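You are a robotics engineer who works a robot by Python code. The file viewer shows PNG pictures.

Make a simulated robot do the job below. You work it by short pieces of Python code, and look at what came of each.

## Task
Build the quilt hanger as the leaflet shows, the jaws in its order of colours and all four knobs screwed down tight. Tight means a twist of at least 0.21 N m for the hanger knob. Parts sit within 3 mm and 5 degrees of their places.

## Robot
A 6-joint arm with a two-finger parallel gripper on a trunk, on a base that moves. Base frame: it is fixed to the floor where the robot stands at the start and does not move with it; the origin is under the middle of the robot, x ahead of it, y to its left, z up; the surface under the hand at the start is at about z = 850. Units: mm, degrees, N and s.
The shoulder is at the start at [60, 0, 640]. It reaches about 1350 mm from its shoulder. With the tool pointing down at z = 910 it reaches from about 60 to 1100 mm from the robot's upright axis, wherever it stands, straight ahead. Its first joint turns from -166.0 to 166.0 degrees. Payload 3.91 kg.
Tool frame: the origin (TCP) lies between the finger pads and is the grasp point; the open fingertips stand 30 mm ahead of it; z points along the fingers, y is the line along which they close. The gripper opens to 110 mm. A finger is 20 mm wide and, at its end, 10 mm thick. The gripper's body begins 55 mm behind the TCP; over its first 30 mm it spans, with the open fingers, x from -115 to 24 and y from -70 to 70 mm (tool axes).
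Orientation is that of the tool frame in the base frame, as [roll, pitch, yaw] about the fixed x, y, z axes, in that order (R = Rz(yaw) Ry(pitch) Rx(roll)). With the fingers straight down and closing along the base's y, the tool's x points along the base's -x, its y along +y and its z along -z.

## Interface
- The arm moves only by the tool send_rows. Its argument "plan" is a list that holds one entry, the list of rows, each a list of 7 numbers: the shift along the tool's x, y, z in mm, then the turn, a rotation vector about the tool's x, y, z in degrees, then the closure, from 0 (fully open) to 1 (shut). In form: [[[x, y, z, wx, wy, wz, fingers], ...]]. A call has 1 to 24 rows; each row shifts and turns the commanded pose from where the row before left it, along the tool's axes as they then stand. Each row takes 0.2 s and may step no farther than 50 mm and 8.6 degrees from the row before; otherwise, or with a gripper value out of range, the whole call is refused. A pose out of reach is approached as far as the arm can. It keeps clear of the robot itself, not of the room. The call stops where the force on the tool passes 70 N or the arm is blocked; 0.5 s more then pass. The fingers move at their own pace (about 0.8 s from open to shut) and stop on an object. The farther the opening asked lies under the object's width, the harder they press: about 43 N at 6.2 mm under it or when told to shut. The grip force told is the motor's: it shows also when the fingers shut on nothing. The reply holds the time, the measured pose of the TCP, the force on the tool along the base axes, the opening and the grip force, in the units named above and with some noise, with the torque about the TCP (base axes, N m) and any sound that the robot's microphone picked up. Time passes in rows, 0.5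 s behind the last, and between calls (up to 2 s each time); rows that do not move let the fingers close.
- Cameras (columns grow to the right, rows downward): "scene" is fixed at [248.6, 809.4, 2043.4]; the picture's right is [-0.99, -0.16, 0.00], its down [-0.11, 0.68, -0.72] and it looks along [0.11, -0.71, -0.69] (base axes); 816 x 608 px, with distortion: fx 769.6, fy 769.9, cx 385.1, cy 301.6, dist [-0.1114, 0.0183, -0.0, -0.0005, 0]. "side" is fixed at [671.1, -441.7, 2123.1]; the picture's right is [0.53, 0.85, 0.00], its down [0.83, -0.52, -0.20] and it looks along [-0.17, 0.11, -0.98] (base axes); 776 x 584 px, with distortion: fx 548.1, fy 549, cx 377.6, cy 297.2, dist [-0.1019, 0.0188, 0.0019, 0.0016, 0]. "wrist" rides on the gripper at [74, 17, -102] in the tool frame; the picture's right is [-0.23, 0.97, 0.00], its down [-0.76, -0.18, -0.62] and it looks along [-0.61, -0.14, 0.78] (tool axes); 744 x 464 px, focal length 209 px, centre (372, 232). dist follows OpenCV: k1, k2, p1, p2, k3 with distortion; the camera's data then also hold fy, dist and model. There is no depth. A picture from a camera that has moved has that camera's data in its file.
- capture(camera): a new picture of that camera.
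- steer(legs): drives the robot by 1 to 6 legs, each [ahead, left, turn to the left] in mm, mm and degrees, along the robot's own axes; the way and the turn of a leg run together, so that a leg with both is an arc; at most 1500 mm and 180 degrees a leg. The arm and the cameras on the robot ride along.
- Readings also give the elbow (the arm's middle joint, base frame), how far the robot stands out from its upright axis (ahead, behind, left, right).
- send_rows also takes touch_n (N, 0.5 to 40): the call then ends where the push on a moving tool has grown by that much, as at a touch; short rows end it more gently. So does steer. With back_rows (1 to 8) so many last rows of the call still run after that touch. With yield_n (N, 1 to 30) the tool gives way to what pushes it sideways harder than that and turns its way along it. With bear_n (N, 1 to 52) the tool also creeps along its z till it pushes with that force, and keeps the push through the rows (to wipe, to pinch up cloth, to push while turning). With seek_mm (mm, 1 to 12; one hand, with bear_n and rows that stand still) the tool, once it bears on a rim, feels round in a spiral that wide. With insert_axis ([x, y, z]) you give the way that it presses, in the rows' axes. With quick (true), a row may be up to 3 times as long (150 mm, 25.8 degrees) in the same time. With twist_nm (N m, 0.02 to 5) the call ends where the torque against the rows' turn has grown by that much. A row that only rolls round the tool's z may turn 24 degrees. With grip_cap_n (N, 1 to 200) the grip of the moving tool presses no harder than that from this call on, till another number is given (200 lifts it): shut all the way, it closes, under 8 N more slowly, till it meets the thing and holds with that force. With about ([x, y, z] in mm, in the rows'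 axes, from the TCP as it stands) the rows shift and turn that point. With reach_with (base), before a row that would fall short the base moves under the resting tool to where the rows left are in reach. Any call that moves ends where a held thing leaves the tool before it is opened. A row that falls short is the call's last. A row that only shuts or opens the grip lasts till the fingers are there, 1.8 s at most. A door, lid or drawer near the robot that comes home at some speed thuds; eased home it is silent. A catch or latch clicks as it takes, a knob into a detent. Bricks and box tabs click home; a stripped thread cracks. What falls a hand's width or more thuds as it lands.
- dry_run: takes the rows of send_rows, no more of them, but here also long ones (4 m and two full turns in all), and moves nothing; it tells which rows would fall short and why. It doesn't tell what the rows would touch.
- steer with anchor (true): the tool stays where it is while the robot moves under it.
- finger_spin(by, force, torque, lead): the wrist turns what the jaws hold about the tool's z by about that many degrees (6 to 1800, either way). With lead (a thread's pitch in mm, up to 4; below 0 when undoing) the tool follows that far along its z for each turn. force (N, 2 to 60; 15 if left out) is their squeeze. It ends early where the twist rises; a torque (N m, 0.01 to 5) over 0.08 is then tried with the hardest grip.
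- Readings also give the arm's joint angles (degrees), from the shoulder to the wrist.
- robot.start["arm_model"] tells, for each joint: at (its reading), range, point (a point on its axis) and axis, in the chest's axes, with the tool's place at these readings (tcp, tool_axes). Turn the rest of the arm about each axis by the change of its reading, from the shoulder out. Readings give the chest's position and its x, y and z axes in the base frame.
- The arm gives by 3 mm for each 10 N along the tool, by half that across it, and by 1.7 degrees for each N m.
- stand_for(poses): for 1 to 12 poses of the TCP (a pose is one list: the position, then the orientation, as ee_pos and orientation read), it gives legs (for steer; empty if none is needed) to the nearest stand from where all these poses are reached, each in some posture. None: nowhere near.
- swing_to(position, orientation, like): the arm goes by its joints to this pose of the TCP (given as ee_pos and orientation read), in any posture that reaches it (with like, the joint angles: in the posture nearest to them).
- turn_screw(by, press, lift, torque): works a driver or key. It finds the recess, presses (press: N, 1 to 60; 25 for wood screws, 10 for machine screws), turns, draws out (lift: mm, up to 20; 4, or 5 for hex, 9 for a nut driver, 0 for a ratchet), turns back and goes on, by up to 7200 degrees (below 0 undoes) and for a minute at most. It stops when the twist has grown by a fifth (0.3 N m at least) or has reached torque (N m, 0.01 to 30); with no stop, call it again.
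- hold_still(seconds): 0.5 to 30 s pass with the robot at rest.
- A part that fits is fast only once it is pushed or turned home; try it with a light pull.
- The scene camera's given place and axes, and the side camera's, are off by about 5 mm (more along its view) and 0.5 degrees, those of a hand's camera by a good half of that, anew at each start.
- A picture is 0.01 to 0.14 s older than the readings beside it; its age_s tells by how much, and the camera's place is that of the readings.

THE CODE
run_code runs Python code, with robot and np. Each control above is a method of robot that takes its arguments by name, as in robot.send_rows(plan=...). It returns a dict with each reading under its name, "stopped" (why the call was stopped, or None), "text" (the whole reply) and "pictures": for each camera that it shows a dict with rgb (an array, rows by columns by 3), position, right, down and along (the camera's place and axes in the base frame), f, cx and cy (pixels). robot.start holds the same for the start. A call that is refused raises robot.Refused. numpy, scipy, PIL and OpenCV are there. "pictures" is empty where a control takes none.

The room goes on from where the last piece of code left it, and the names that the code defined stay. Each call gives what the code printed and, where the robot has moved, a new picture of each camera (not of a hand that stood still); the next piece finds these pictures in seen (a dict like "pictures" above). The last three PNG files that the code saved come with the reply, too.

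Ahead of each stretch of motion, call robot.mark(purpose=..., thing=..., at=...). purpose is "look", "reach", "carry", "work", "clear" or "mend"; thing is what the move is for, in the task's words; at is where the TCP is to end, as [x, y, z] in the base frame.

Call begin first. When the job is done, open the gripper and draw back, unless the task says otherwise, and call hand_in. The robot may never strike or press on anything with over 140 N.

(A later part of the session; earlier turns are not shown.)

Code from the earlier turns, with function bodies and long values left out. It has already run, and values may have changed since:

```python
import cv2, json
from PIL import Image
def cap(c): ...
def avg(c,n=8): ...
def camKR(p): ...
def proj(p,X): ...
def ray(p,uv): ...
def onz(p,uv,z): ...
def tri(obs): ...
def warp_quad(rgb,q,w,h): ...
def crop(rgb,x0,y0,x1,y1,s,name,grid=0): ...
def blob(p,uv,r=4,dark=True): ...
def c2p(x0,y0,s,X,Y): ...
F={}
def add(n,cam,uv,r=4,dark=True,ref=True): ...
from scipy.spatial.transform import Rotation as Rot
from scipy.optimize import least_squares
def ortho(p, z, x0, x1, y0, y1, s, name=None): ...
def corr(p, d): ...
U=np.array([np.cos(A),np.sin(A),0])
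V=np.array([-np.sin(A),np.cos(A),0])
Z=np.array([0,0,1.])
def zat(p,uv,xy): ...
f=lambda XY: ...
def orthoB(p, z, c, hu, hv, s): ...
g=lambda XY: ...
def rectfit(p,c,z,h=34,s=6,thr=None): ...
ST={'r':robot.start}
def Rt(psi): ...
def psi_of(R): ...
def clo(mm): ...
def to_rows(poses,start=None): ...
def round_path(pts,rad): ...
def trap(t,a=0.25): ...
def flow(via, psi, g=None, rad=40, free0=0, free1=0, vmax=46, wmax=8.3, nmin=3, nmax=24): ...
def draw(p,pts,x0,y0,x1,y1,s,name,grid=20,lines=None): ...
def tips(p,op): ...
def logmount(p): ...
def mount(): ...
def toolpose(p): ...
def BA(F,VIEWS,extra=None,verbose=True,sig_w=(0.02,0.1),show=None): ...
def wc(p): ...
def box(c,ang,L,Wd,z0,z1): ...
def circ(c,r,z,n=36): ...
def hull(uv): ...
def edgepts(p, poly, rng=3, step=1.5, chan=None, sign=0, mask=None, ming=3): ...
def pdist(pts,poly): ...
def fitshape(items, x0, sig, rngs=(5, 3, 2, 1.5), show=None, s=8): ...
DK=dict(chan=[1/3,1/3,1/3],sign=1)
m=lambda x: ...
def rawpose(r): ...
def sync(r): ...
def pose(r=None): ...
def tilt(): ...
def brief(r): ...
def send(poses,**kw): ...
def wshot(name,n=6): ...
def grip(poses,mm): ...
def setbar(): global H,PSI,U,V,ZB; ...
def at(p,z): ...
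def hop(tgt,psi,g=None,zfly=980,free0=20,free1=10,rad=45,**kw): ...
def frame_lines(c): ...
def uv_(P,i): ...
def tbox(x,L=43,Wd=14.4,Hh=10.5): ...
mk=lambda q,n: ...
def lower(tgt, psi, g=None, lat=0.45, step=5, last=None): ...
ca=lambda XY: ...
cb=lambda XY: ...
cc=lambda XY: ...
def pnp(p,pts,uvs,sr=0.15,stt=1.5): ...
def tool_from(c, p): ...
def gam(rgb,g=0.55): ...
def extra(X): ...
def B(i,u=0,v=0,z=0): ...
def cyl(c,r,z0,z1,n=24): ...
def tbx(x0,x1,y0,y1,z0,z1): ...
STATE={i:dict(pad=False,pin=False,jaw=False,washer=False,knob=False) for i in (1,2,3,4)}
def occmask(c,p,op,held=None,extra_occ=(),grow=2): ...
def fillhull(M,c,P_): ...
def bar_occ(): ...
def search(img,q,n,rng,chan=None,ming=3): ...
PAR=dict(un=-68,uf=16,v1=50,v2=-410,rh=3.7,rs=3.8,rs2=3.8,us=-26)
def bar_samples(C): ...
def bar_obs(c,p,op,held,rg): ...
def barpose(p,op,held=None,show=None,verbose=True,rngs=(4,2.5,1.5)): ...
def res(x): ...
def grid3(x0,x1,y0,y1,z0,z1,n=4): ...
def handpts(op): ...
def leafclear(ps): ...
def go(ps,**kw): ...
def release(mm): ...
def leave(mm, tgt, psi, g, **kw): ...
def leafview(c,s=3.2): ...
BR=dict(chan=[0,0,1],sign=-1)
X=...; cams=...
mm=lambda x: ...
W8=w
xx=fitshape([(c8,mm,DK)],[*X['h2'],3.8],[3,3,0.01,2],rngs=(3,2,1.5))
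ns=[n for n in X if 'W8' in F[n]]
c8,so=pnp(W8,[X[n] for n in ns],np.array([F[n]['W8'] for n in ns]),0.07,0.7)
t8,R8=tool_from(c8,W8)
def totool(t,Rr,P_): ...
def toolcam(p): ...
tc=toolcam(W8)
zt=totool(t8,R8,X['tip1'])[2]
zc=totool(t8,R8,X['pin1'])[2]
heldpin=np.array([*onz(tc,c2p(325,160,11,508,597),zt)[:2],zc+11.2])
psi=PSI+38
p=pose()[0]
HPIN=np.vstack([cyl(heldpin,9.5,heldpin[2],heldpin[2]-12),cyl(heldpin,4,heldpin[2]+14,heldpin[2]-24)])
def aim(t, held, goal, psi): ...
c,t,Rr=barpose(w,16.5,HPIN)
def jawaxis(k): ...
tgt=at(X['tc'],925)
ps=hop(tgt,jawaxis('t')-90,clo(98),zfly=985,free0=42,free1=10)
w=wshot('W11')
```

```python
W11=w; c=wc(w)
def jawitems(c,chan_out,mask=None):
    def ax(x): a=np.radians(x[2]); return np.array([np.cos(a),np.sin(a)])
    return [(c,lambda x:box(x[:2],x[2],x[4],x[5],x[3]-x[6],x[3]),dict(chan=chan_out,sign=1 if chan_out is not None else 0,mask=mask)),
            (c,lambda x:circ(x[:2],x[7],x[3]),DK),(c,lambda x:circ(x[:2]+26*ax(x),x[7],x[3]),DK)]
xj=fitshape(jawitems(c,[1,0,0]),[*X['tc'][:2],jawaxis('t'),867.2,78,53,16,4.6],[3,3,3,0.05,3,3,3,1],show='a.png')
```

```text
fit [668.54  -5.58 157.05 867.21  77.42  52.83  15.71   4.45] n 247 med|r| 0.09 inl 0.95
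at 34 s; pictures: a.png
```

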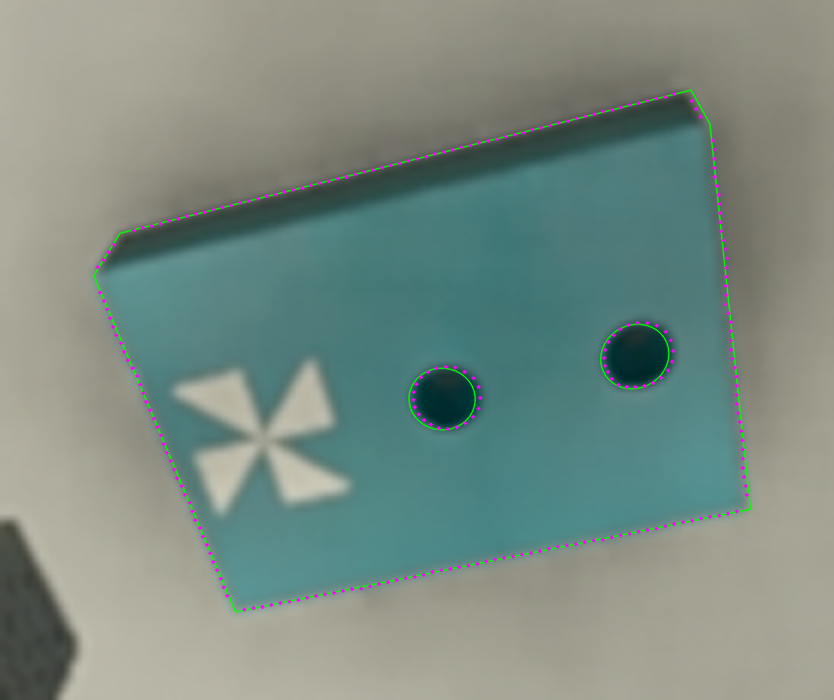

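```python
tgt=np.array([xj[0],xj[1],884.5])
ps=lower(tgt,xj[2]-90,clo(92),step=9)
robot.mark(purpose='reach',thing='teal jaw',at=tgt.tolist())
r=go(grip(ps+[ps[-1]],71))
w=wshot('W12'); c=wc(w); t,Rr=toolpose(w)
def jawhand(w,ztop,show='a.png'):
    tc=toolcam(w)
    its=[(tc,lambda x:circ(x[:2],x[4],x[3]),DK),(tc,lambda x:circ(x[:2]+26*np.array([np.cos(np.radians(x[2])),np.sin(np.radians(x[2]))]),x[4],x[3]),DK)]
    return fitshape(its,[0,0.5,90,ztop,4.45],[3,3,3,0.02,0.5],rngs=(4,2.5,1.5),show=show)
zt=t[2]-867.2; print(zt)
xh=jawhand(w,zt)
crop(gam(w['rgb'],0.8),280,130,480,270,6,'b.png',10)
```

```text
rows 7 leaflet clearance 105
t 35.7 ee [670.7, -6.1, 883.6] cam->tcp [669.61  -6.99 885.43] psi 67.35 tilt [-0.26  0.12] 
   F [-0.2, -1.1, -0.2] T [0.02, 0.0, 0.02] open 77.6 grip 28.9 j7 -67.8 stopped None
   > mean force: [-0.04, 0.25, -0.02]
   aim err [ 1.07 -1.42  0.93]
18.23335562986597
fit [-0.13  1.24 90.2  18.23  4.64] n 55 med|r| 0.09 inl 1.00
at 36 s; pictures: scene, wrist, side, a.png, b.png
```

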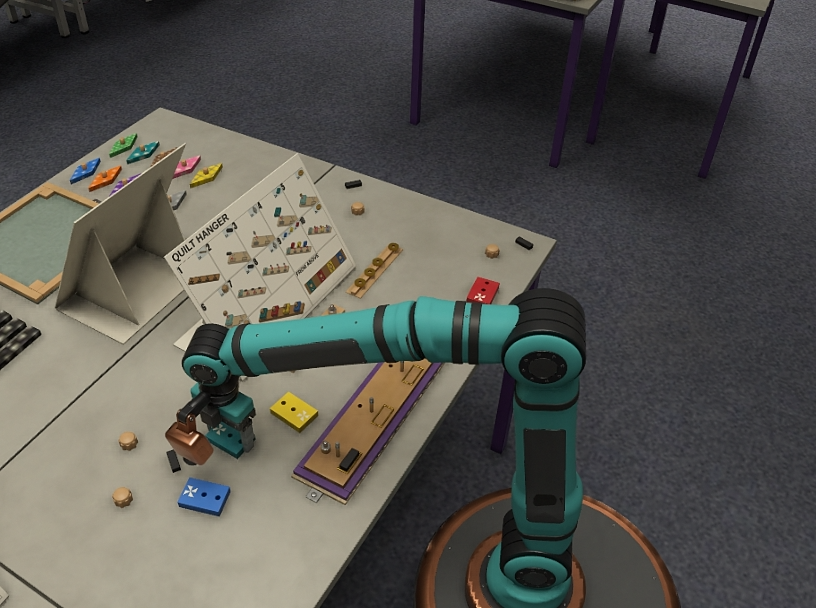

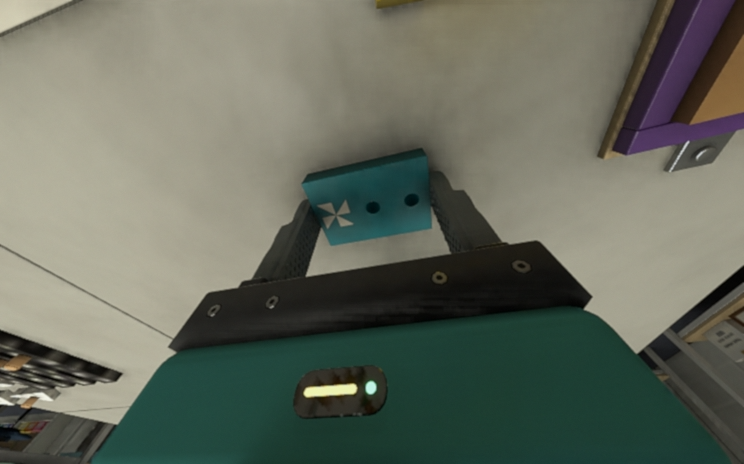

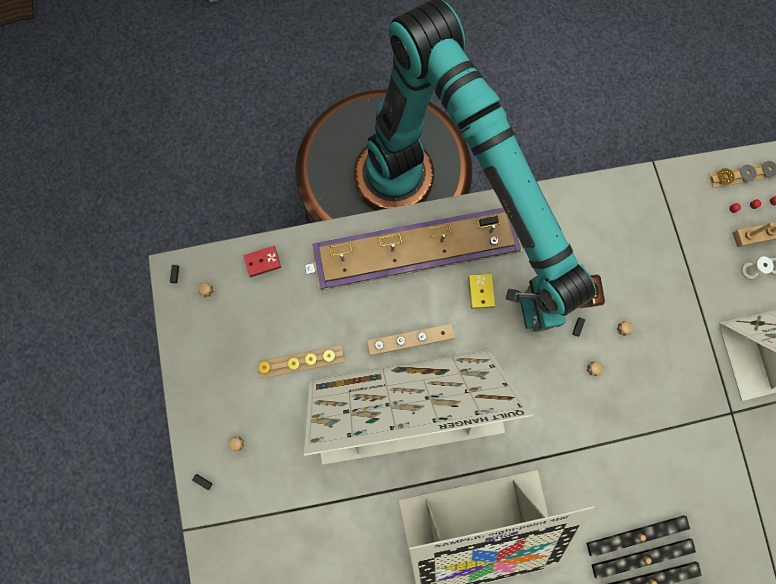

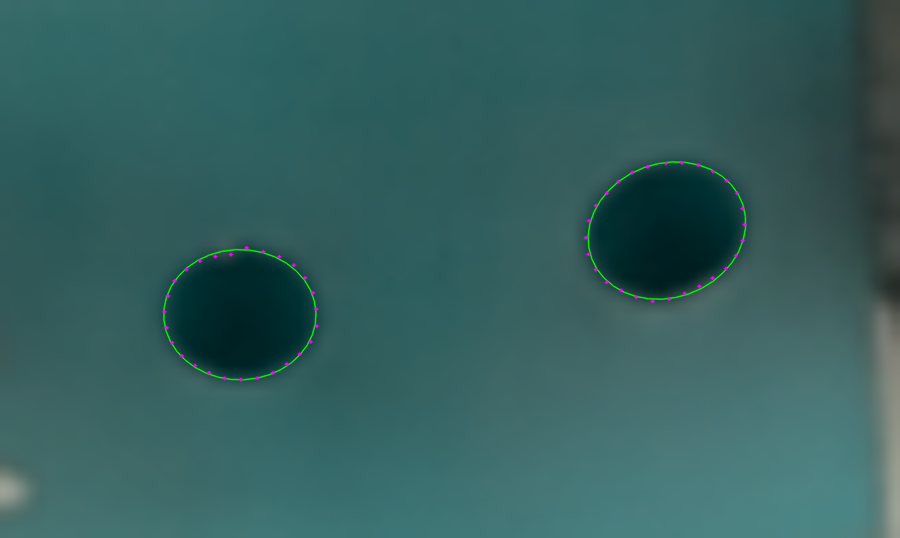

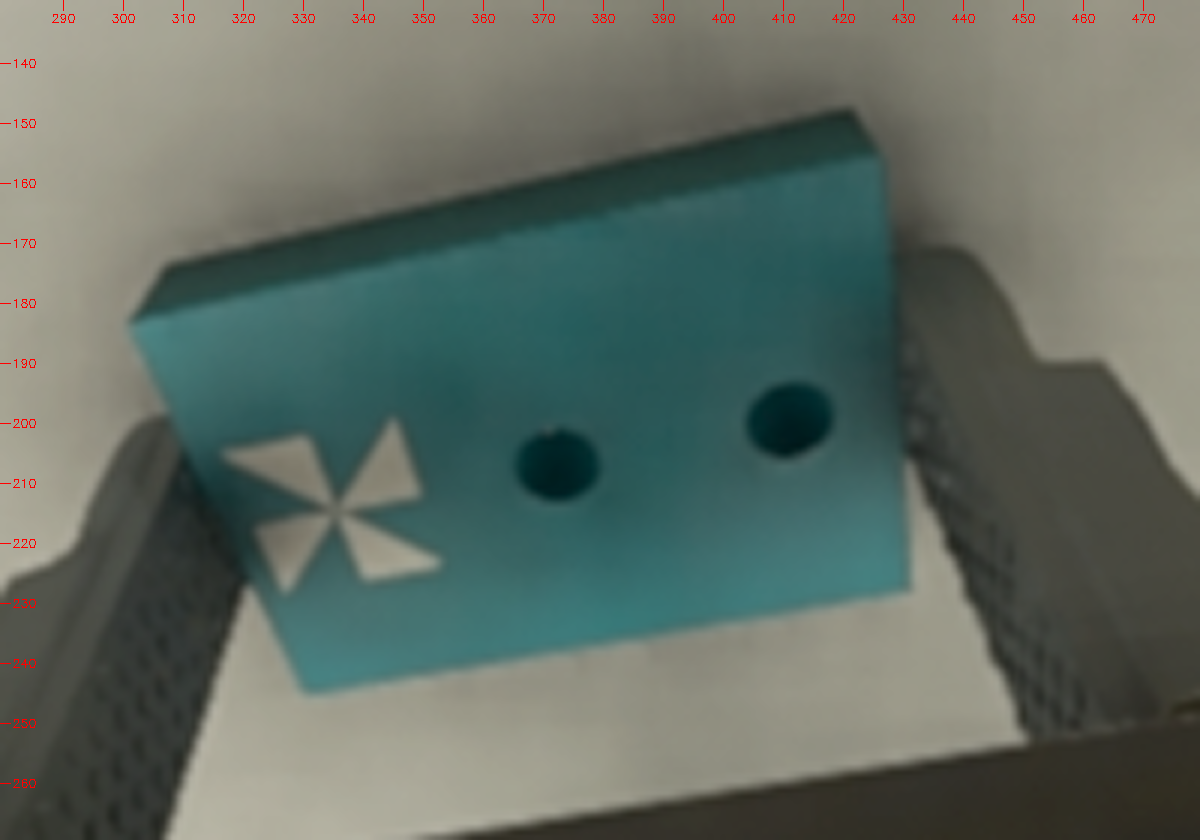

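```python
def jawhand(w,ztop,chan,show='a.png'):
    tc=toolcam(w); ax=lambda x:np.array([np.cos(np.radians(x[2])),np.sin(np.radians(x[2]))])
    def mk(q,n):
        P_=onz(tc,q,ztop); return abs(P_[0])>17 and P_[0]>-40 and not (abs(P_[1])>30 and P_[0]<0)
    its=[(tc,lambda x:circ(x[:2],x[4],x[3]),DK),(tc,lambda x:circ(x[:2]+26*ax(x),x[4],x[3]),DK),
         (tc,lambda x:box(x[:2]-x[5]*ax(x),x[2],77.5,52.9,x[3],x[3]+x[6]),dict(chan=chan,sign=1 if chan is not None else 0,mask=mk))]
    return fitshape(its,[0,1,90,ztop,4.6,0.6,16],[3,3,3,1,0.5,0.5,0.3],rngs=(4,2.5,1.5),show=show)
xh=jawhand(w,zt,[1,0,0])
heldj=np.array([xh[0],xh[1],xh[3]+16]); psi=PSI-90+(xh[2]-90)
tgt=B(1,-26,0,45)-Rt(psi)@heldj; print(tgt,psi)
ps=hop(tgt,psi,zfly=985,free0=25,free1=8,wmax=13,rad=35)
robot.mark(purpose='carry',thing='teal jaw',at=(tgt-[0,0,34]).tolist())
def go(ps,**kw):
    cl=leafclear(ps); print('rows',len(ps),'leaflet clearance %.0f'%cl)
    assert cl>12 and len(ps)<=24
    rows=np.array(to_rows(ps))
    if np.linalg.norm(rows[:,3:6],axis=1).max()>8.55 or np.linalg.norm(rows[:,:3],axis=1).max()>49.5: kw['quick']=True
    d=robot.dry_run(plan=[rows.tolist()])['text']; assert 'every row is in reach' in d,d
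    return send(ps,**kw)
r=go(ps)
w=wshot('W13'); HJ=tbx(-28,28,-40,40,17,35)
c,t,Rr=barpose(w,77.6,HJ,show='b.png',verbose=2)
xh2=jawhand(w,xh[3],[1,0,0],show='c.png')
```

```text
fit [-0.33  1.23 90.25 18.43  4.66  0.82 16.02] n 211 med|r| 0.06 inl 1.00
[456.67  11.85 954.56] -110.34021324562949
rows 21 leaflet clearance 105
t 40.4 ee [458.4, 13.6, 954.0] cam->tcp [457.22  13.25 954.54] psi -110.38 tilt [-0.05  0.11] 
   F [0.7, -0.4, -1.2] T [0.01, -0.01, 0.0] open 77.2 grip 41.7 j7 112.2 stopped None
   aim err [ 0.55  1.4  -0.02]
barpose tcp [455.96  12.47 955.33] vs reading [-1.27 -0.78  0.79] psi -110.36 tilt [-0.05  0.13] n 61 med 0.10
     near:0.1 far:-0.1 end1:-0.0
fit [-0.43  1.21 90.28 18.62  4.56  0.88 15.83] n 194 med|r| 0.09 inl 0.98
at 40 s; pictures: scene, wrist, side, a.png, b.png, c.png
```

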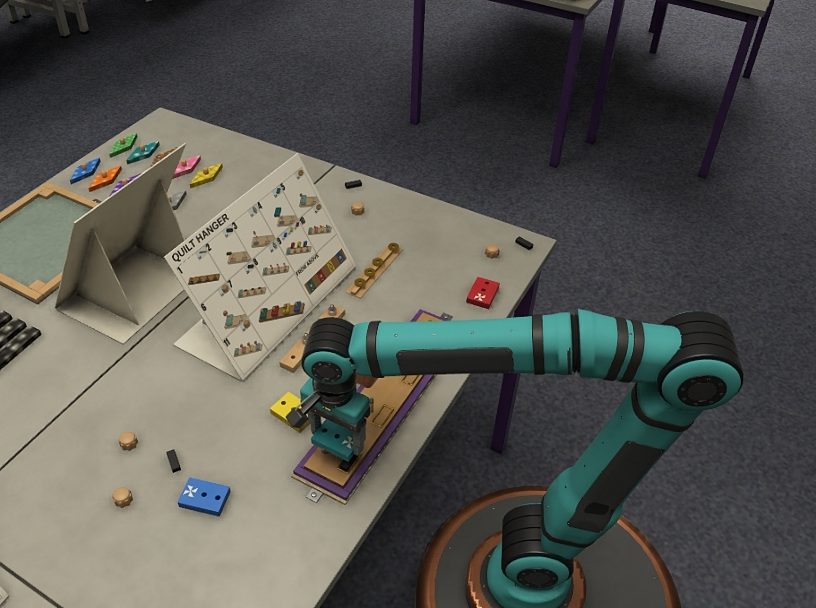

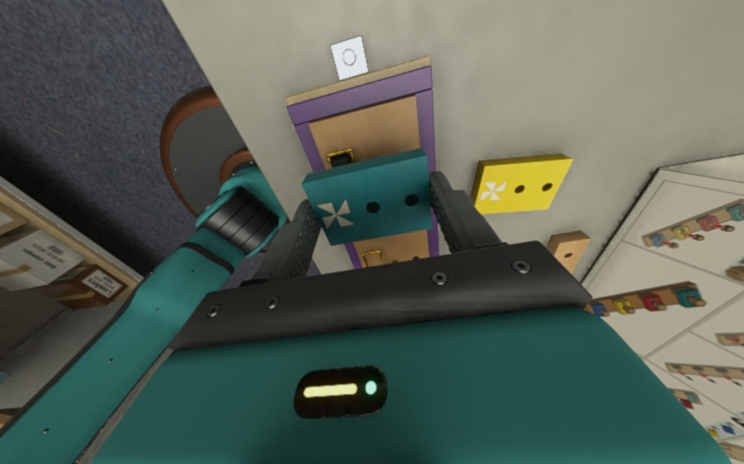

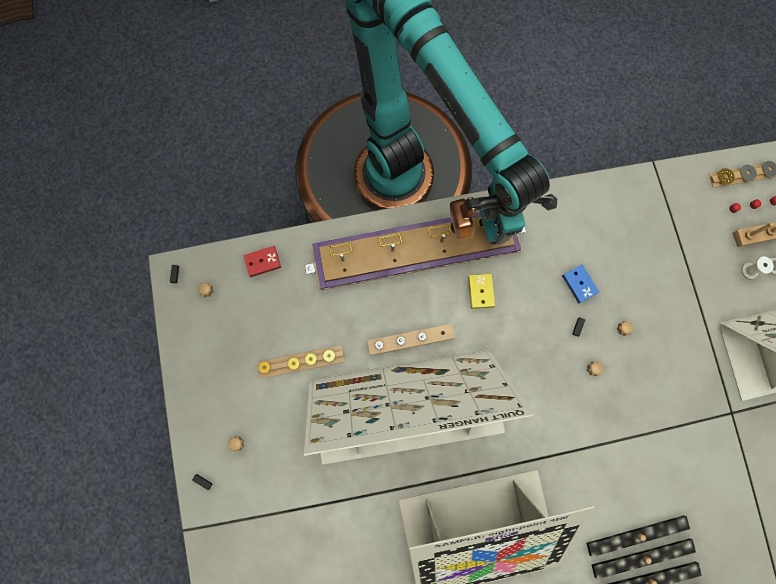

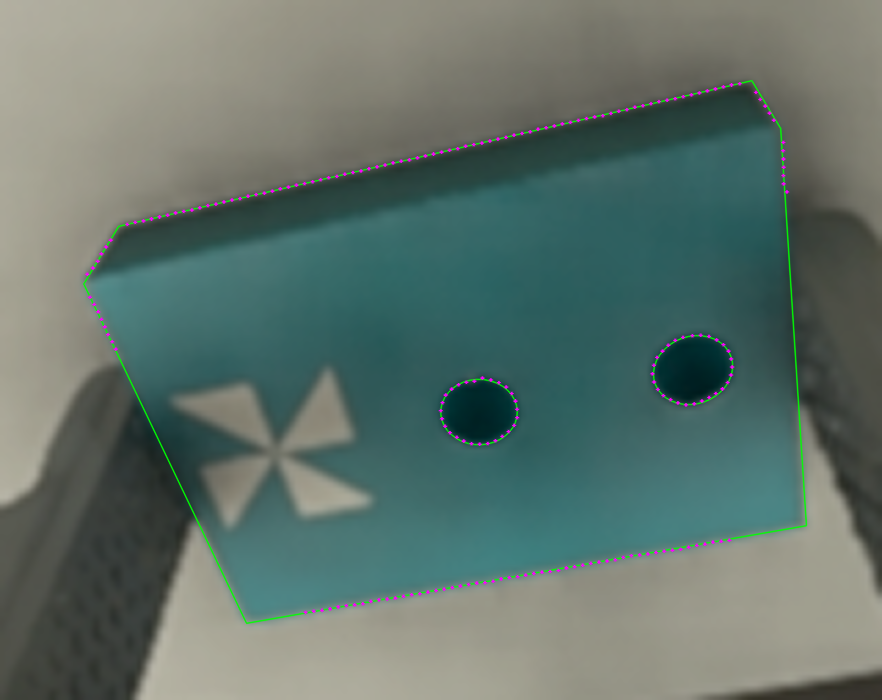

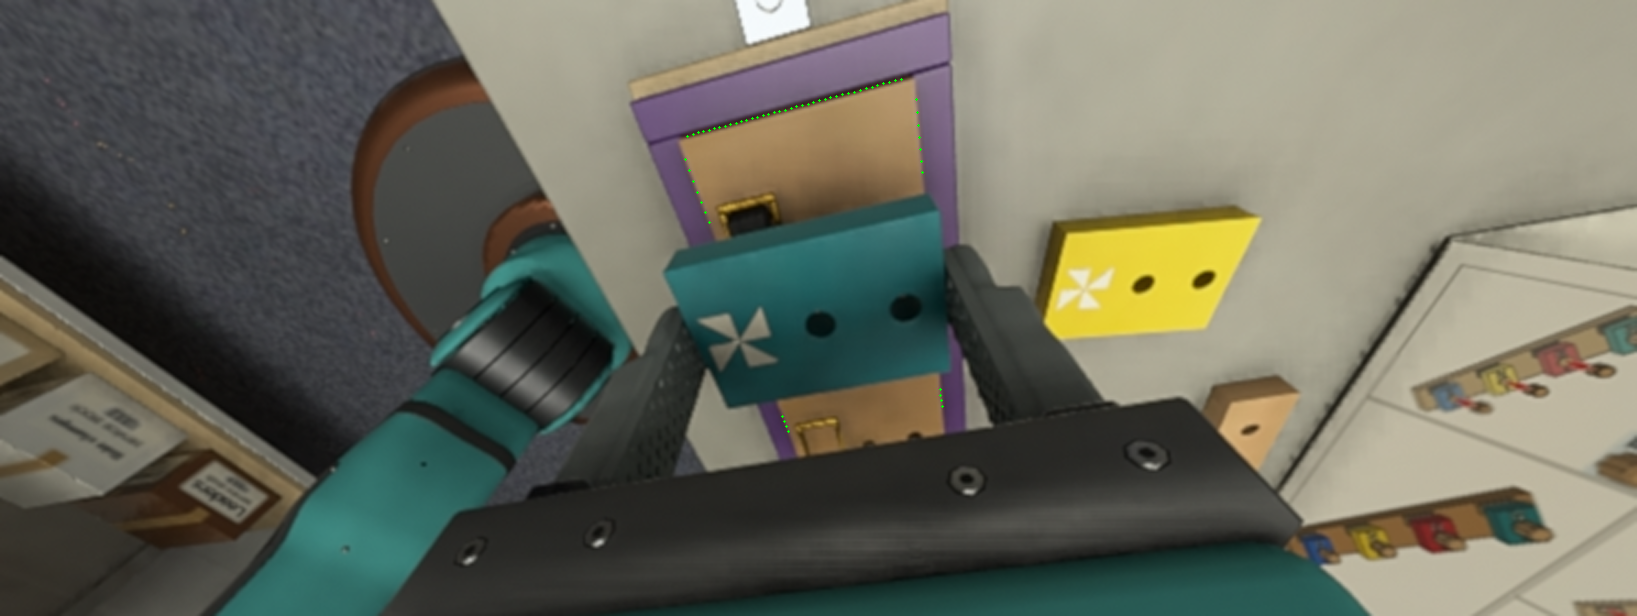

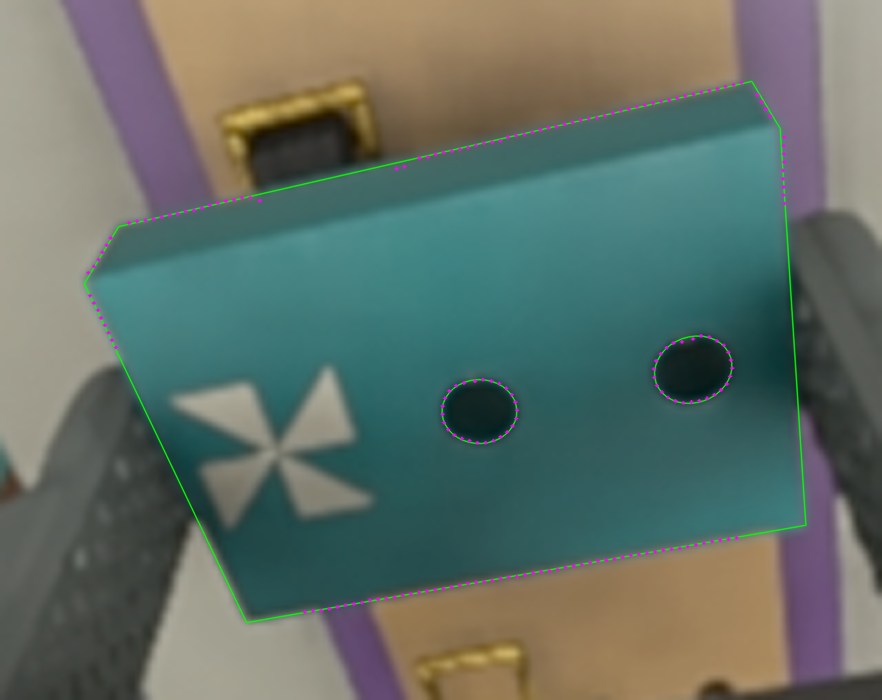

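```python
W13=w
for n,rr_ in (('yc',8),('ye',8)): F[n]['W13']=blob(w,proj(c,X[n])[0],rr_); print(n,F[n]['W13']-proj(c,X[n])[0])
draw(c,[X['tabL'],B(1,-68,50),B(1,16,50),B(1,-61.3,24.2,2),B(1,-40.7,24.2,2),B(2,-61.3,24.2,2),B(2,-40.7,24.2,2)],280,30,450,270,5.5,'a.png',10)
print(uv_(t+Rr@heldj,1))
```

```text
yc [-0.5   0.76]
ye [-0.35  0.78]
[-27.    0.3  45.8]
at 40 s; pictures: a.png
```

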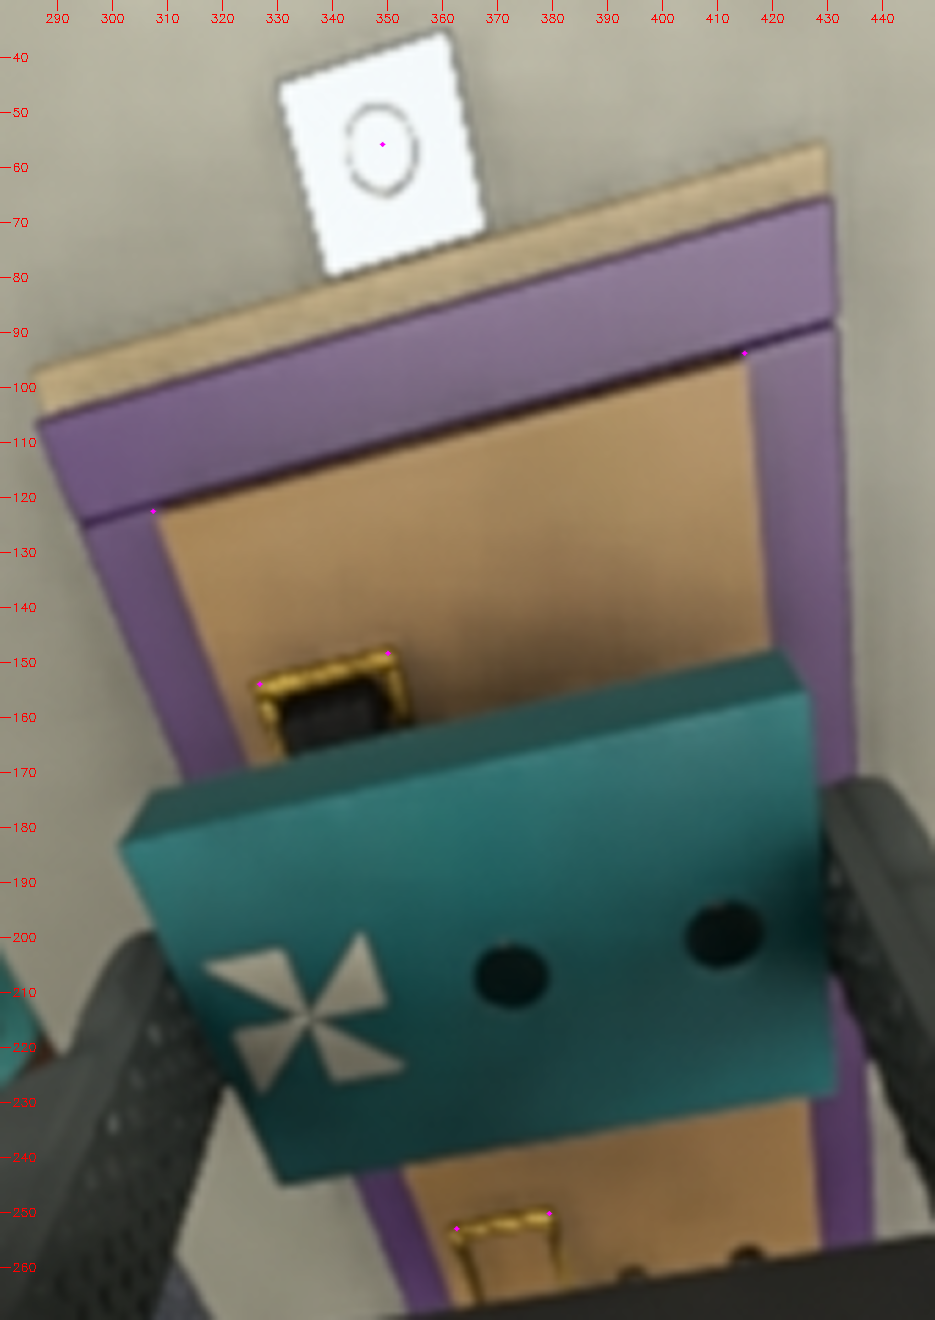

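```python
def bar_samples(C):
    S_=[]; wood=[-0.5,-0.5,0]; chroma=np.array([0.7,0,-0.7]); q=PAR
    vs=np.arange(-405,46,4.); us=np.arange(-64,13,2.); cu,cv_=(C-H[1])@U,(C-H[1])@V
    for u,sg,nm in ((-68.15,-1,'near'),(16.05,1,'far')):
        P_=B(1,u)+vs[:,None]*V; S_.append((P_,P_+sg*U*0.1,V,wood if (cu-u)*sg>0 else -chroma,nm,True))
    for v,sg,nm in ((49.9,1,'end1'),(-409.8,-1,'end2')):
        P_=B(1,0,v)+us[:,None]*U; S_.append((P_,P_+sg*V*0.1,U,wood if (cv_-v)*sg>0 else -chroma,nm,True))
    for i,s in STATE.items():
        if not s['pin']:
            t=np.linspace(0,2*np.pi,20,endpoint=False); d=np.stack([np.cos(t),np.sin(t),0*t],1)
            S_.append((B(i)+q['rh']*d,B(i)+(q['rh']+.1)*d,np.cross(Z,d),[.5,.5,0],'hole%d'%i,True))
        if not s['knob']:
            c0=B(i,q['us']); e=np.cross(Z,c0-C); e/=np.linalg.norm(e)
            for sg in (-1,1):
                if not s['jaw']:
                    P_=c0+sg*q['rs']*e+np.arange(28,35.1,1.)[:,None]*Z; S_.append((P_,P_+0.1*sg*e,Z,chroma,'stud%d'%i,False))
                    P_=c0+sg*q['rs2']*e+np.arange(4,21,1.5)[:,None]*Z; S_.append((P_,P_+0.1*sg*e,Z,[.5,.5,0],'shaft%d'%i,False))
    return S_
def barpose(p,op,held=None,show=None,verbose=True,rngs=(4,2.5,1.5),pts=()):
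    base=wc(p); d=np.zeros(6); c=base
    for rg in rngs:
        obs=bar_obs(c,p,op,held,rg)
        PP=np.vstack([o[0] for o in obs]); QQ=np.vstack([o[1] for o in obs]); NN=np.vstack([o[2] for o in obs])
        sg=np.concatenate([np.full(len(o[0]),1.5 if o[3] in('near','far','end1','end2') else 0.8) for o in obs])
        def res(d):
            cc_=corr(base,d)
            return np.concatenate([((proj(cc_,PP)-QQ)*NN).sum(1)/sg]+[(proj(cc_,P_)[0]-uv)/0.3 for P_,uv in pts]+[d[:3]/0.1,d[3:]/0.8])
        so=least_squares(res,d,loss='cauchy',f_scale=0.8 if rg<3 else 3); d=so.x; c=corr(base,d)
    t,Rr=tool_from(c,p); rr=so.fun[:len(sg)]*sg
    if verbose:
        k=0; s=''
        for o in obs:
            s+=' %s:%.1f'%(o[3],np.median(rr[k:k+len(o[0])])); k+=len(o[0])
        print('barpose tcp',t,'vs reading',t-toolpose(p)[0],'psi %.2f'%psi_of(Rr),'tilt',Rot.from_matrix(Rr@Rt(psi_of(Rr)).T).as_rotvec(degrees=True)[:2],'n',len(rr),'med %.2f'%np.median(abs(rr)))
        if verbose>1: print('   ',s,so.fun[len(sg):-6]*0.3)
    if show:
        im=cv2.resize(p['rgb'][0:300],None,fx=2.2,fy=2.2,interpolation=cv2.INTER_CUBIC)
        for q,e in zip(QQ,rr): cv2.circle(im,(int((q[0]+.5)*2.2),int((q[1]+.5)*2.2)),1,(0,255,0) if abs(e)<0.6 else (255,0,0),-1)
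        Image.fromarray(im).save(show)
    return c,t,Rr
F['tabL']['W13']=np.array(c2p(280,30,5.5,381,149))
c,t,Rr=barpose(w,77.6,HJ,verbose=2,pts=[(X[n],F[n]['W13']) for n in ('yc','ye','tabL')])
heldj=np.array([-0.38,1.22,34.5]); print(uv_(t+Rr@heldj,1))
psi=ST['psi']+(PSI-90+0.26-psi_of(Rr))
tgt=aim(t,heldj,B(1,-26,0,11),psi)
ps=lower(tgt-[0,0,2.5],psi,lat=0.15,step=3)
robot.mark(purpose='carry',thing='teal jaw',at=tgt.tolist())
r=go(ps,touch_n=7)
w=wshot('W14')
c,t,Rr=barpose(w,77.6,HJ); print(uv_(t+Rr@heldj,1))
crop(gam(w['rgb'],0.8),280,130,480,270,6,'a.png',10)
```

```text
barpose tcp [456.41  12.91 955.07] vs reading [-0.81 -0.33  0.53] psi -110.34 tilt [-0.07  0.14] n 62 med 0.06
     near:0.3 far:-0.3 end1:0.0 [ 0.19 -0.04  0.   -0.04  0.08  0.1 ]
[-26.7   0.8  45.4]
rows 13 leaflet clearance 231
t 43.8 ee [456.8, 11.1, 919.7] cam->tcp [458.44  10.76 921.49] psi -110.40 tilt [-0.05  0.04] 
   F [0.8, 0.1, 0.5] T [0.01, -0.02, 0.0] open 77.2 grip 42.1 j7 111.9 stopped stopped in row 13: the force on the tool changed by as much as was asked; the commanded pose now lies on the row's line, as far along as the tool got
   > stopped in row 13: the force on the tool changed by as much as was asked; the commanded pose now lies on the row's line, as far along as the tool got
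   aim err [ 0.93 -1.46  3.88]
barpose tcp [456.34  11.41 922.05] vs reading [-2.1   0.65  0.56] psi -110.38 tilt [-0.05  0.06] n 55 med 0.09
[-26.2  -0.6  12.4]
at 44 s; pictures: scene, wrist, side, a.png
```

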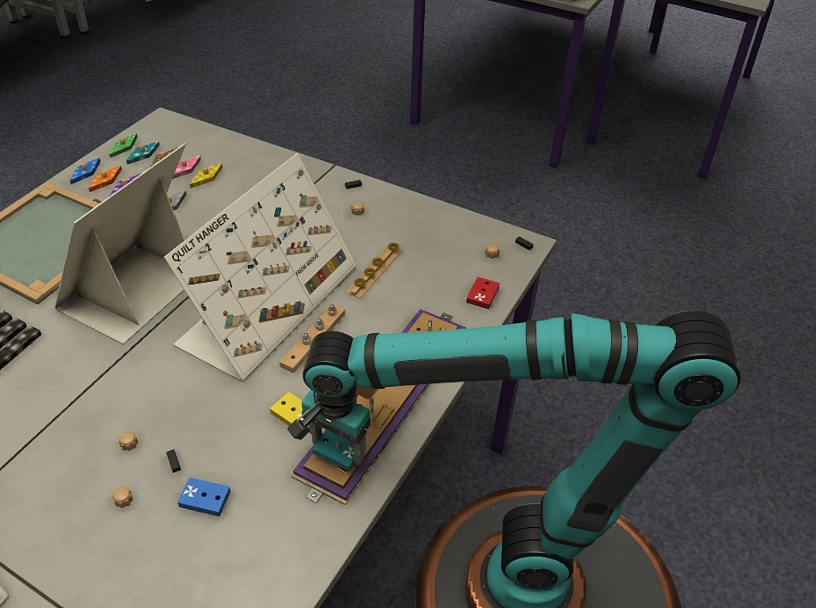

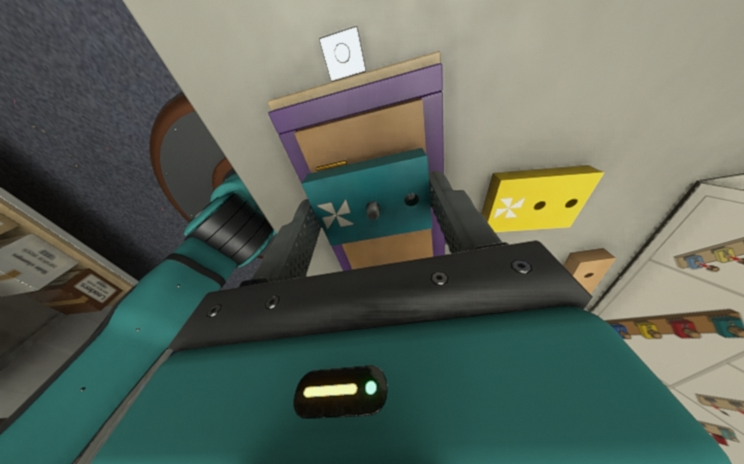

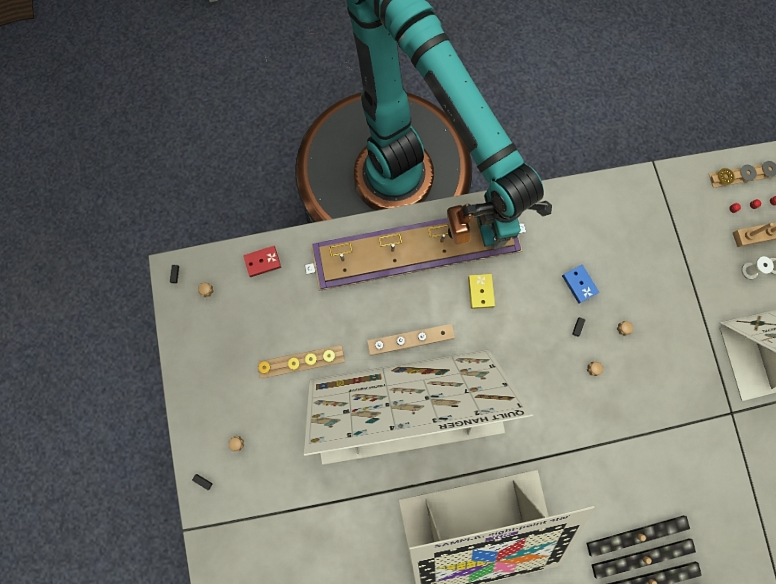

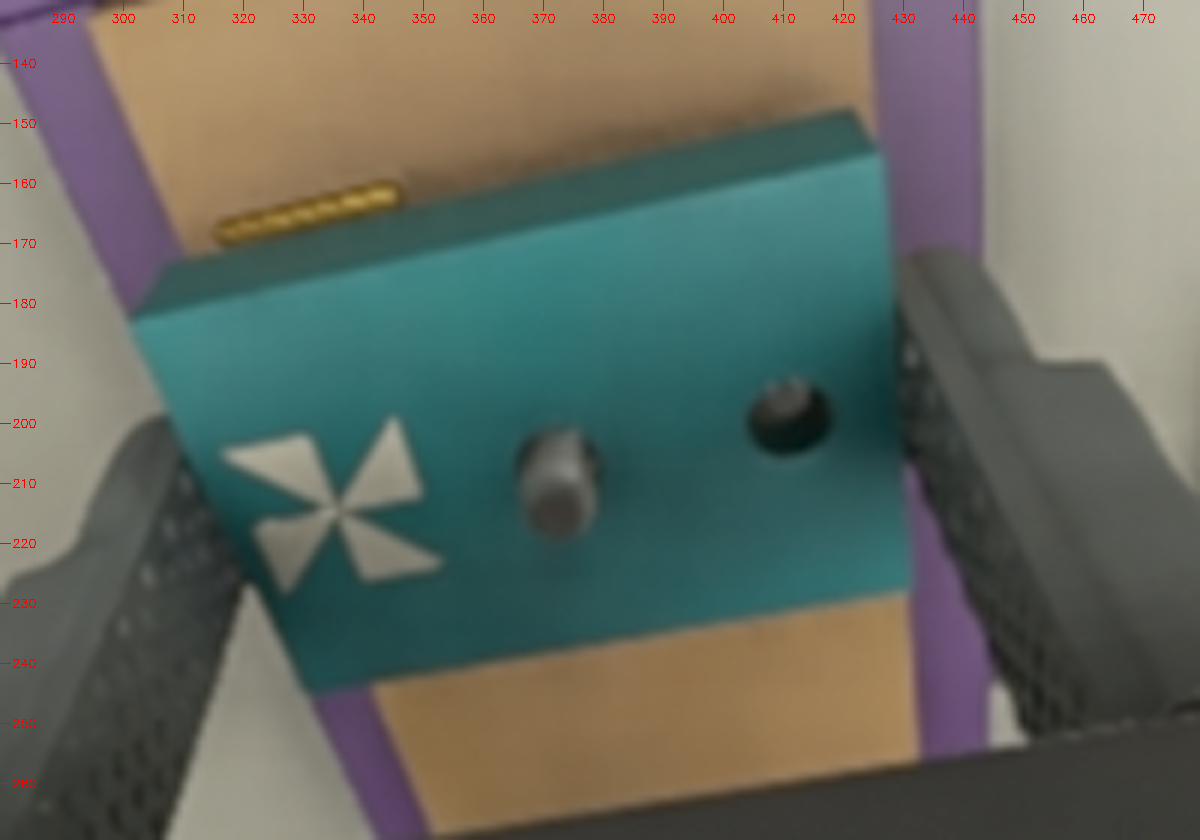

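```python
robot.mark(purpose='clear',thing='teal jaw',at=at(pose()[0],975).tolist())
r=release(88); STATE[1]['jaw']=True
tgt=at(X['w1'],922)
ps=hop(tgt,PSI-90,clo(42),zfly=985,free0=40,free1=30)
robot.mark(purpose='reach',thing='washer',at=at(X['w1'],891).tolist())
r=go(ps)
w=wshot('W15')
crop(w['rgb'],310,130,440,260,8,'a.png',10)
```

```text
t 44.6 ee [456.4, 10.9, 919.7] cam->tcp [457.5   10.6  921.64] psi -110.36 tilt [ 0.14 -0.29] 
   F [0.1, -0.3, 0.5] T [-0.03, 0.0, 0.0] open 88.1 grip 0.0 j7 111.9 stopped None
   > mean force: [0.21, -0.05, 0.19]
   aim err [-0.94 -0.17  0.15]
rows 16 leaflet clearance 32
t 48.2 ee [507.7, -468.9, 921.1] cam->tcp [ 506.52 -470.05  921.01] psi -110.62 tilt [0.09 0.42] 
   F [0.0, -0.7, -1.0] T [0.02, -0.01, 0.0] open 42.2 grip 0.0 j7 64.2 stopped None
   aim err [-0.88 -0.38 -0.99]
at 48 s; pictures: scene, wrist, side, a.png
```

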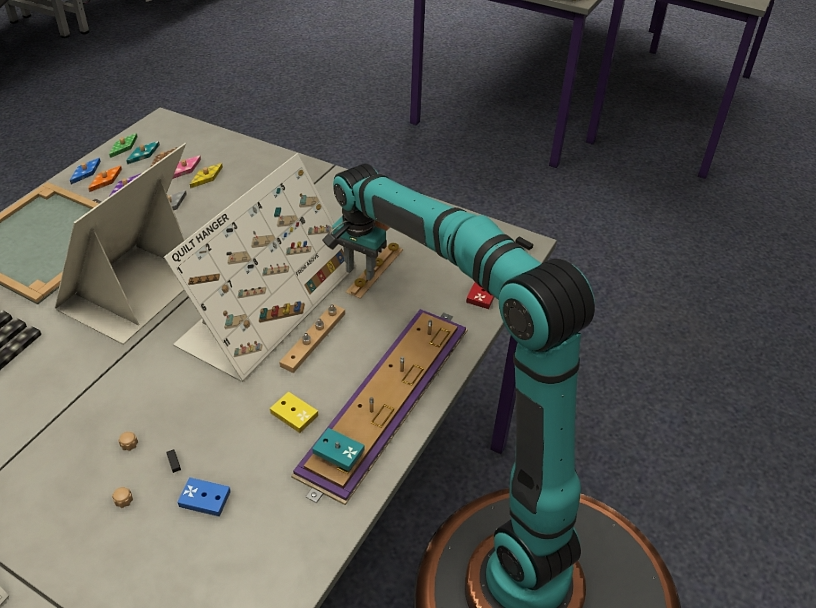

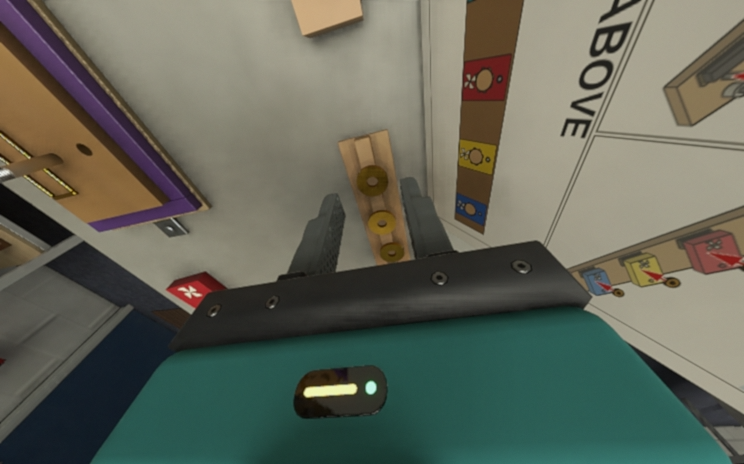

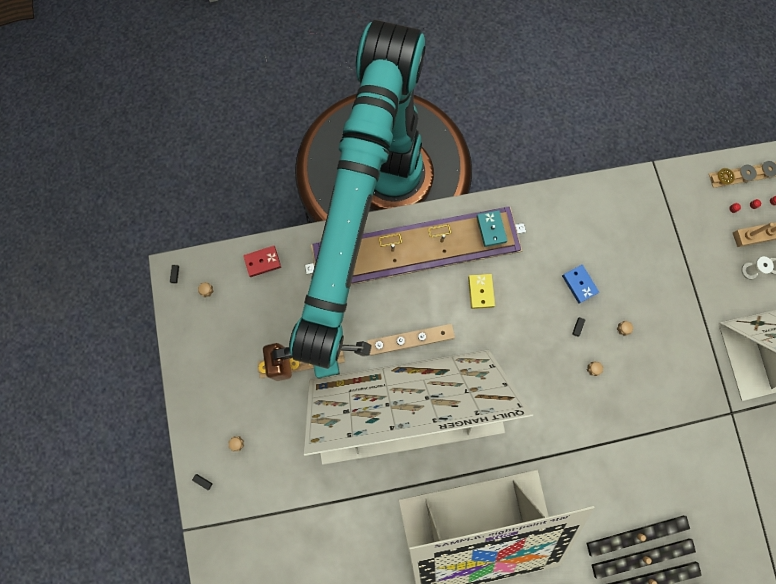

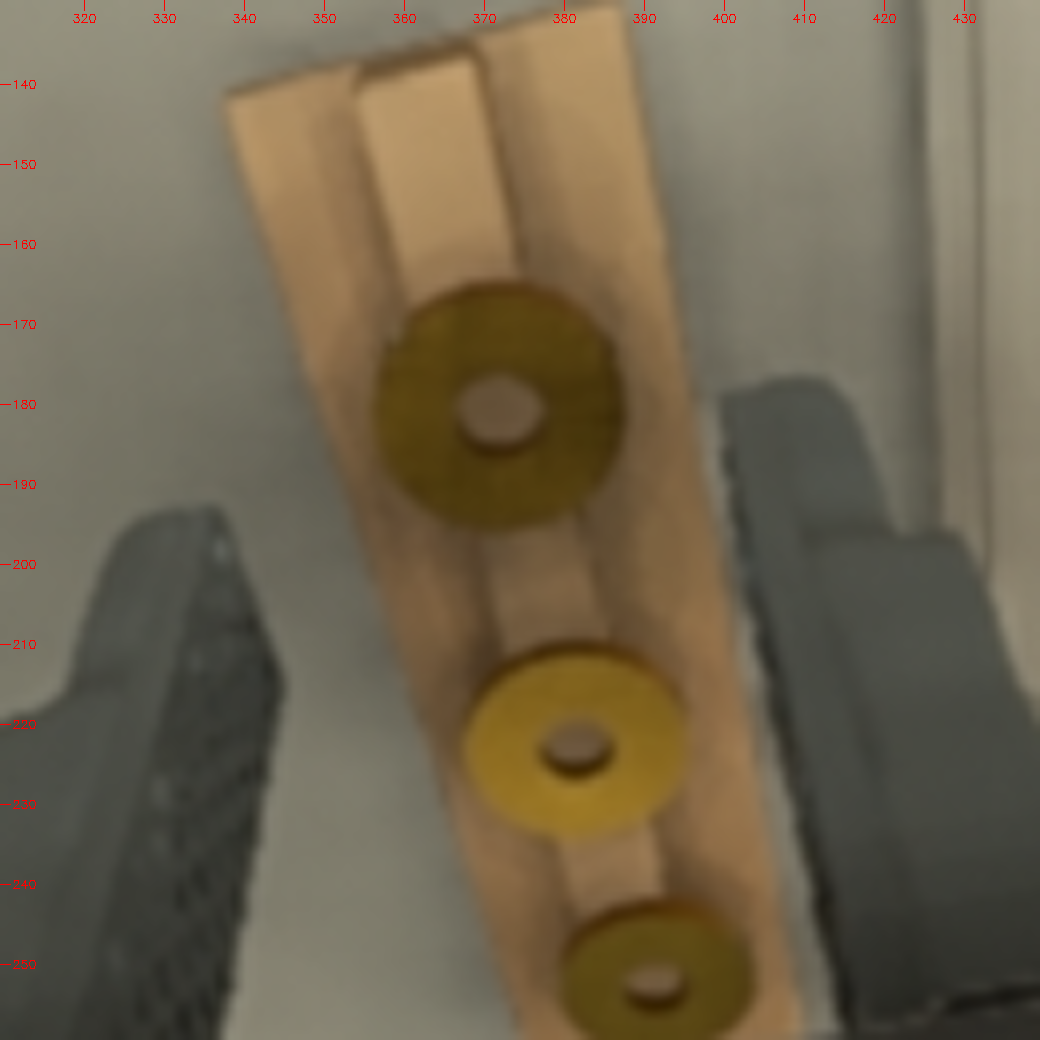

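```python
W15=w
mw=lambda x:cyl(x[:2],x[3],x[2]-x[4],x[2],32)
WB=dict(chan=[0,0,1],sign=1,ming=1.5)
xa=fitshape([(cams['W1'],mw,WB),(cams['W2'],mw,WB)],[*X['w3'],12.5,3.5],[2,2,1,2,2],show='b.png')
F['w2']['W15']=np.array(c2p(310,130,8,577,749)); F['w3']['W15']=np.array(c2p(310,130,8,656,986)); F['w1']['W15']=np.array(c2p(310,130,8,500,417))
c,t,Rr=barpose(w,42,None,verbose=2,pts=[(X[n],F[n]['W15']) for n in ('w1','w2','w3')])
xw=fitshape([(c,mw,WB)],[*X['w1'],xa[3],xa[4]],[3,3,0.05,1,0.2],show='a.png')
print(X['w1'])
```

```text
fit [ 478.93 -548.09  866.59   12.84    2.67] n 129 med|r| 0.13 inl 0.89
barpose tcp [ 506.37 -470.03  922.04] vs reading [-0.15  0.03  1.02] psi -110.55 tilt [0.11 0.46] n 111 med 0.20
     near:0.2 far:-0.1 end2:-0.2 hole4:0.0 shaft4:0.0 shaft4:0.3 [ 0.03 -0.16 -0.03 -0.    0.09  0.27]
fit [ 507.22 -469.76  866.32   12.94    2.91] n 67 med|r| 0.12 inl 0.97
[ 507.4  -469.68  866.32]
at 48 s; pictures: b.png, a.png
```

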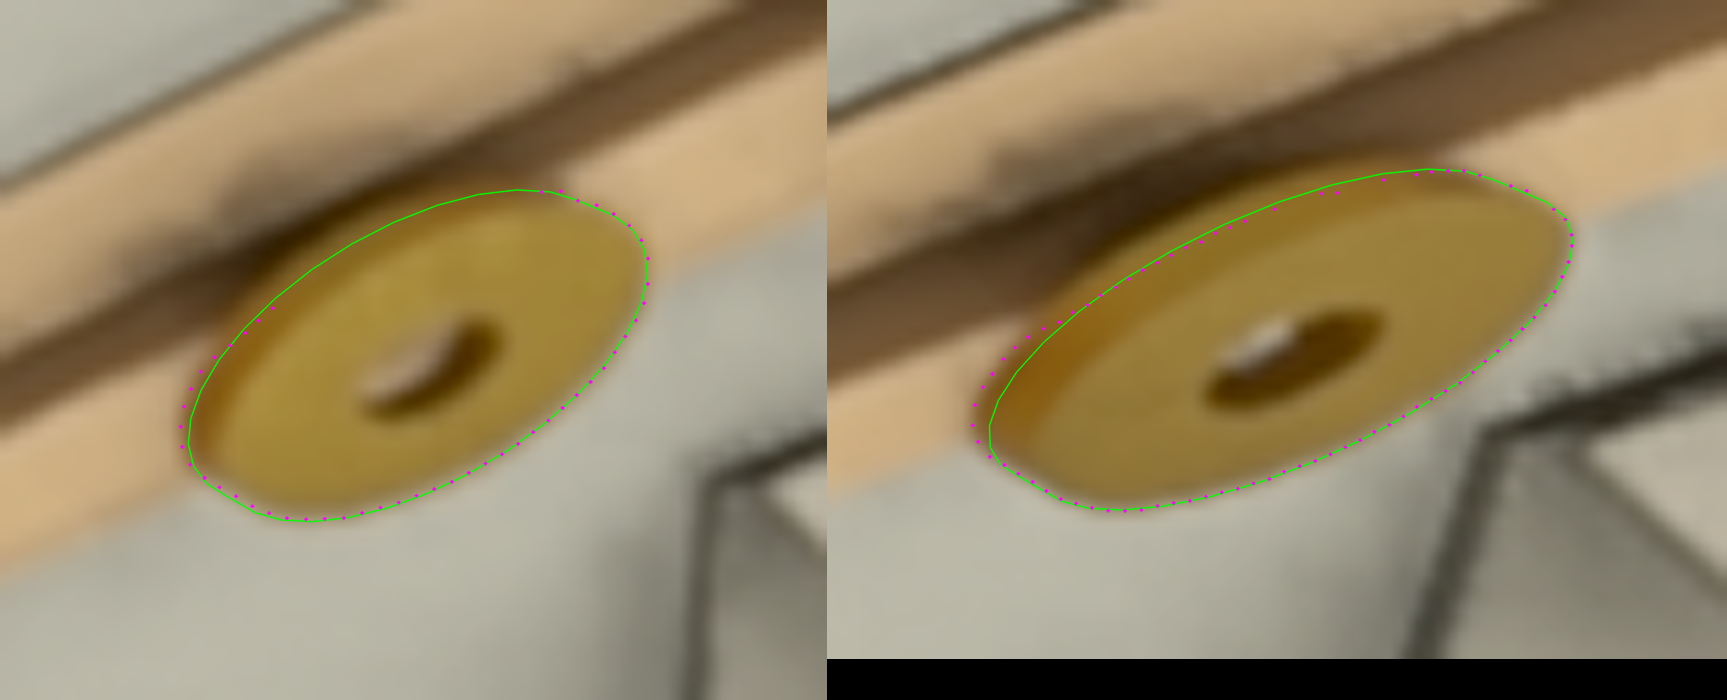

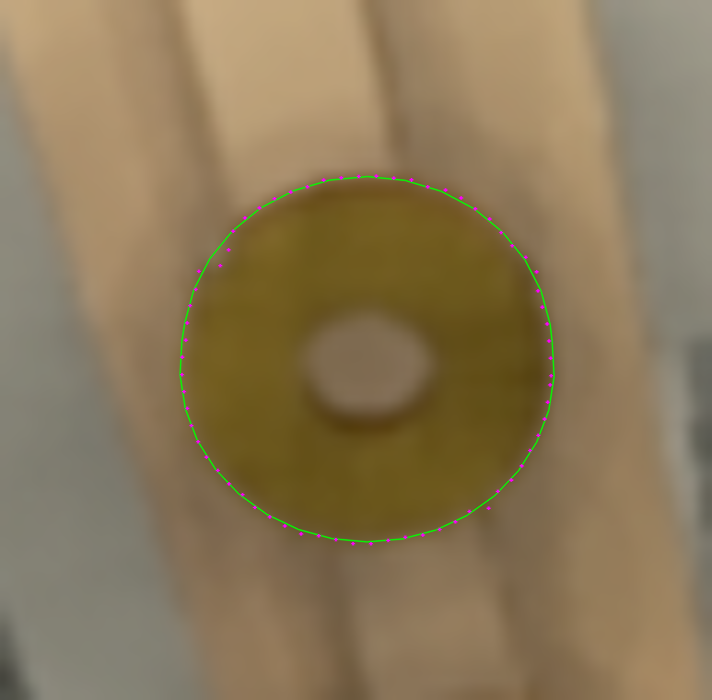

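```python
tgt=np.array([507.3,-469.7,891.0])+(pose()[0]-t)
ps=lower(tgt,ST['psi'],clo(36),step=8)
robot.mark(purpose='reach',thing='washer',at=tgt.tolist())
r=go(grip(ps+[ps[-1]],22))
w=wshot('W16'); W16=w
crop(gam(w['rgb'],0.8),320,160,430,270,9,'a.png',10)
```

```text
rows 6 leaflet clearance 18
t 49.8 ee [508.4, -468.1, 889.5] cam->tcp [ 508.17 -468.9   888.59] psi -110.52 tilt [-0.2  -0.05] 
   F [-0.1, 0.4, -0.3] T [-0.01, 0.0, -0.01] open 24.8 grip 19.5 j7 64.2 stopped None
   > mean force: [0.3, 0.35, -0.14]
   aim err [ 0.73  0.82 -1.39]
at 50 s; pictures: scene, wrist, side, a.png
```

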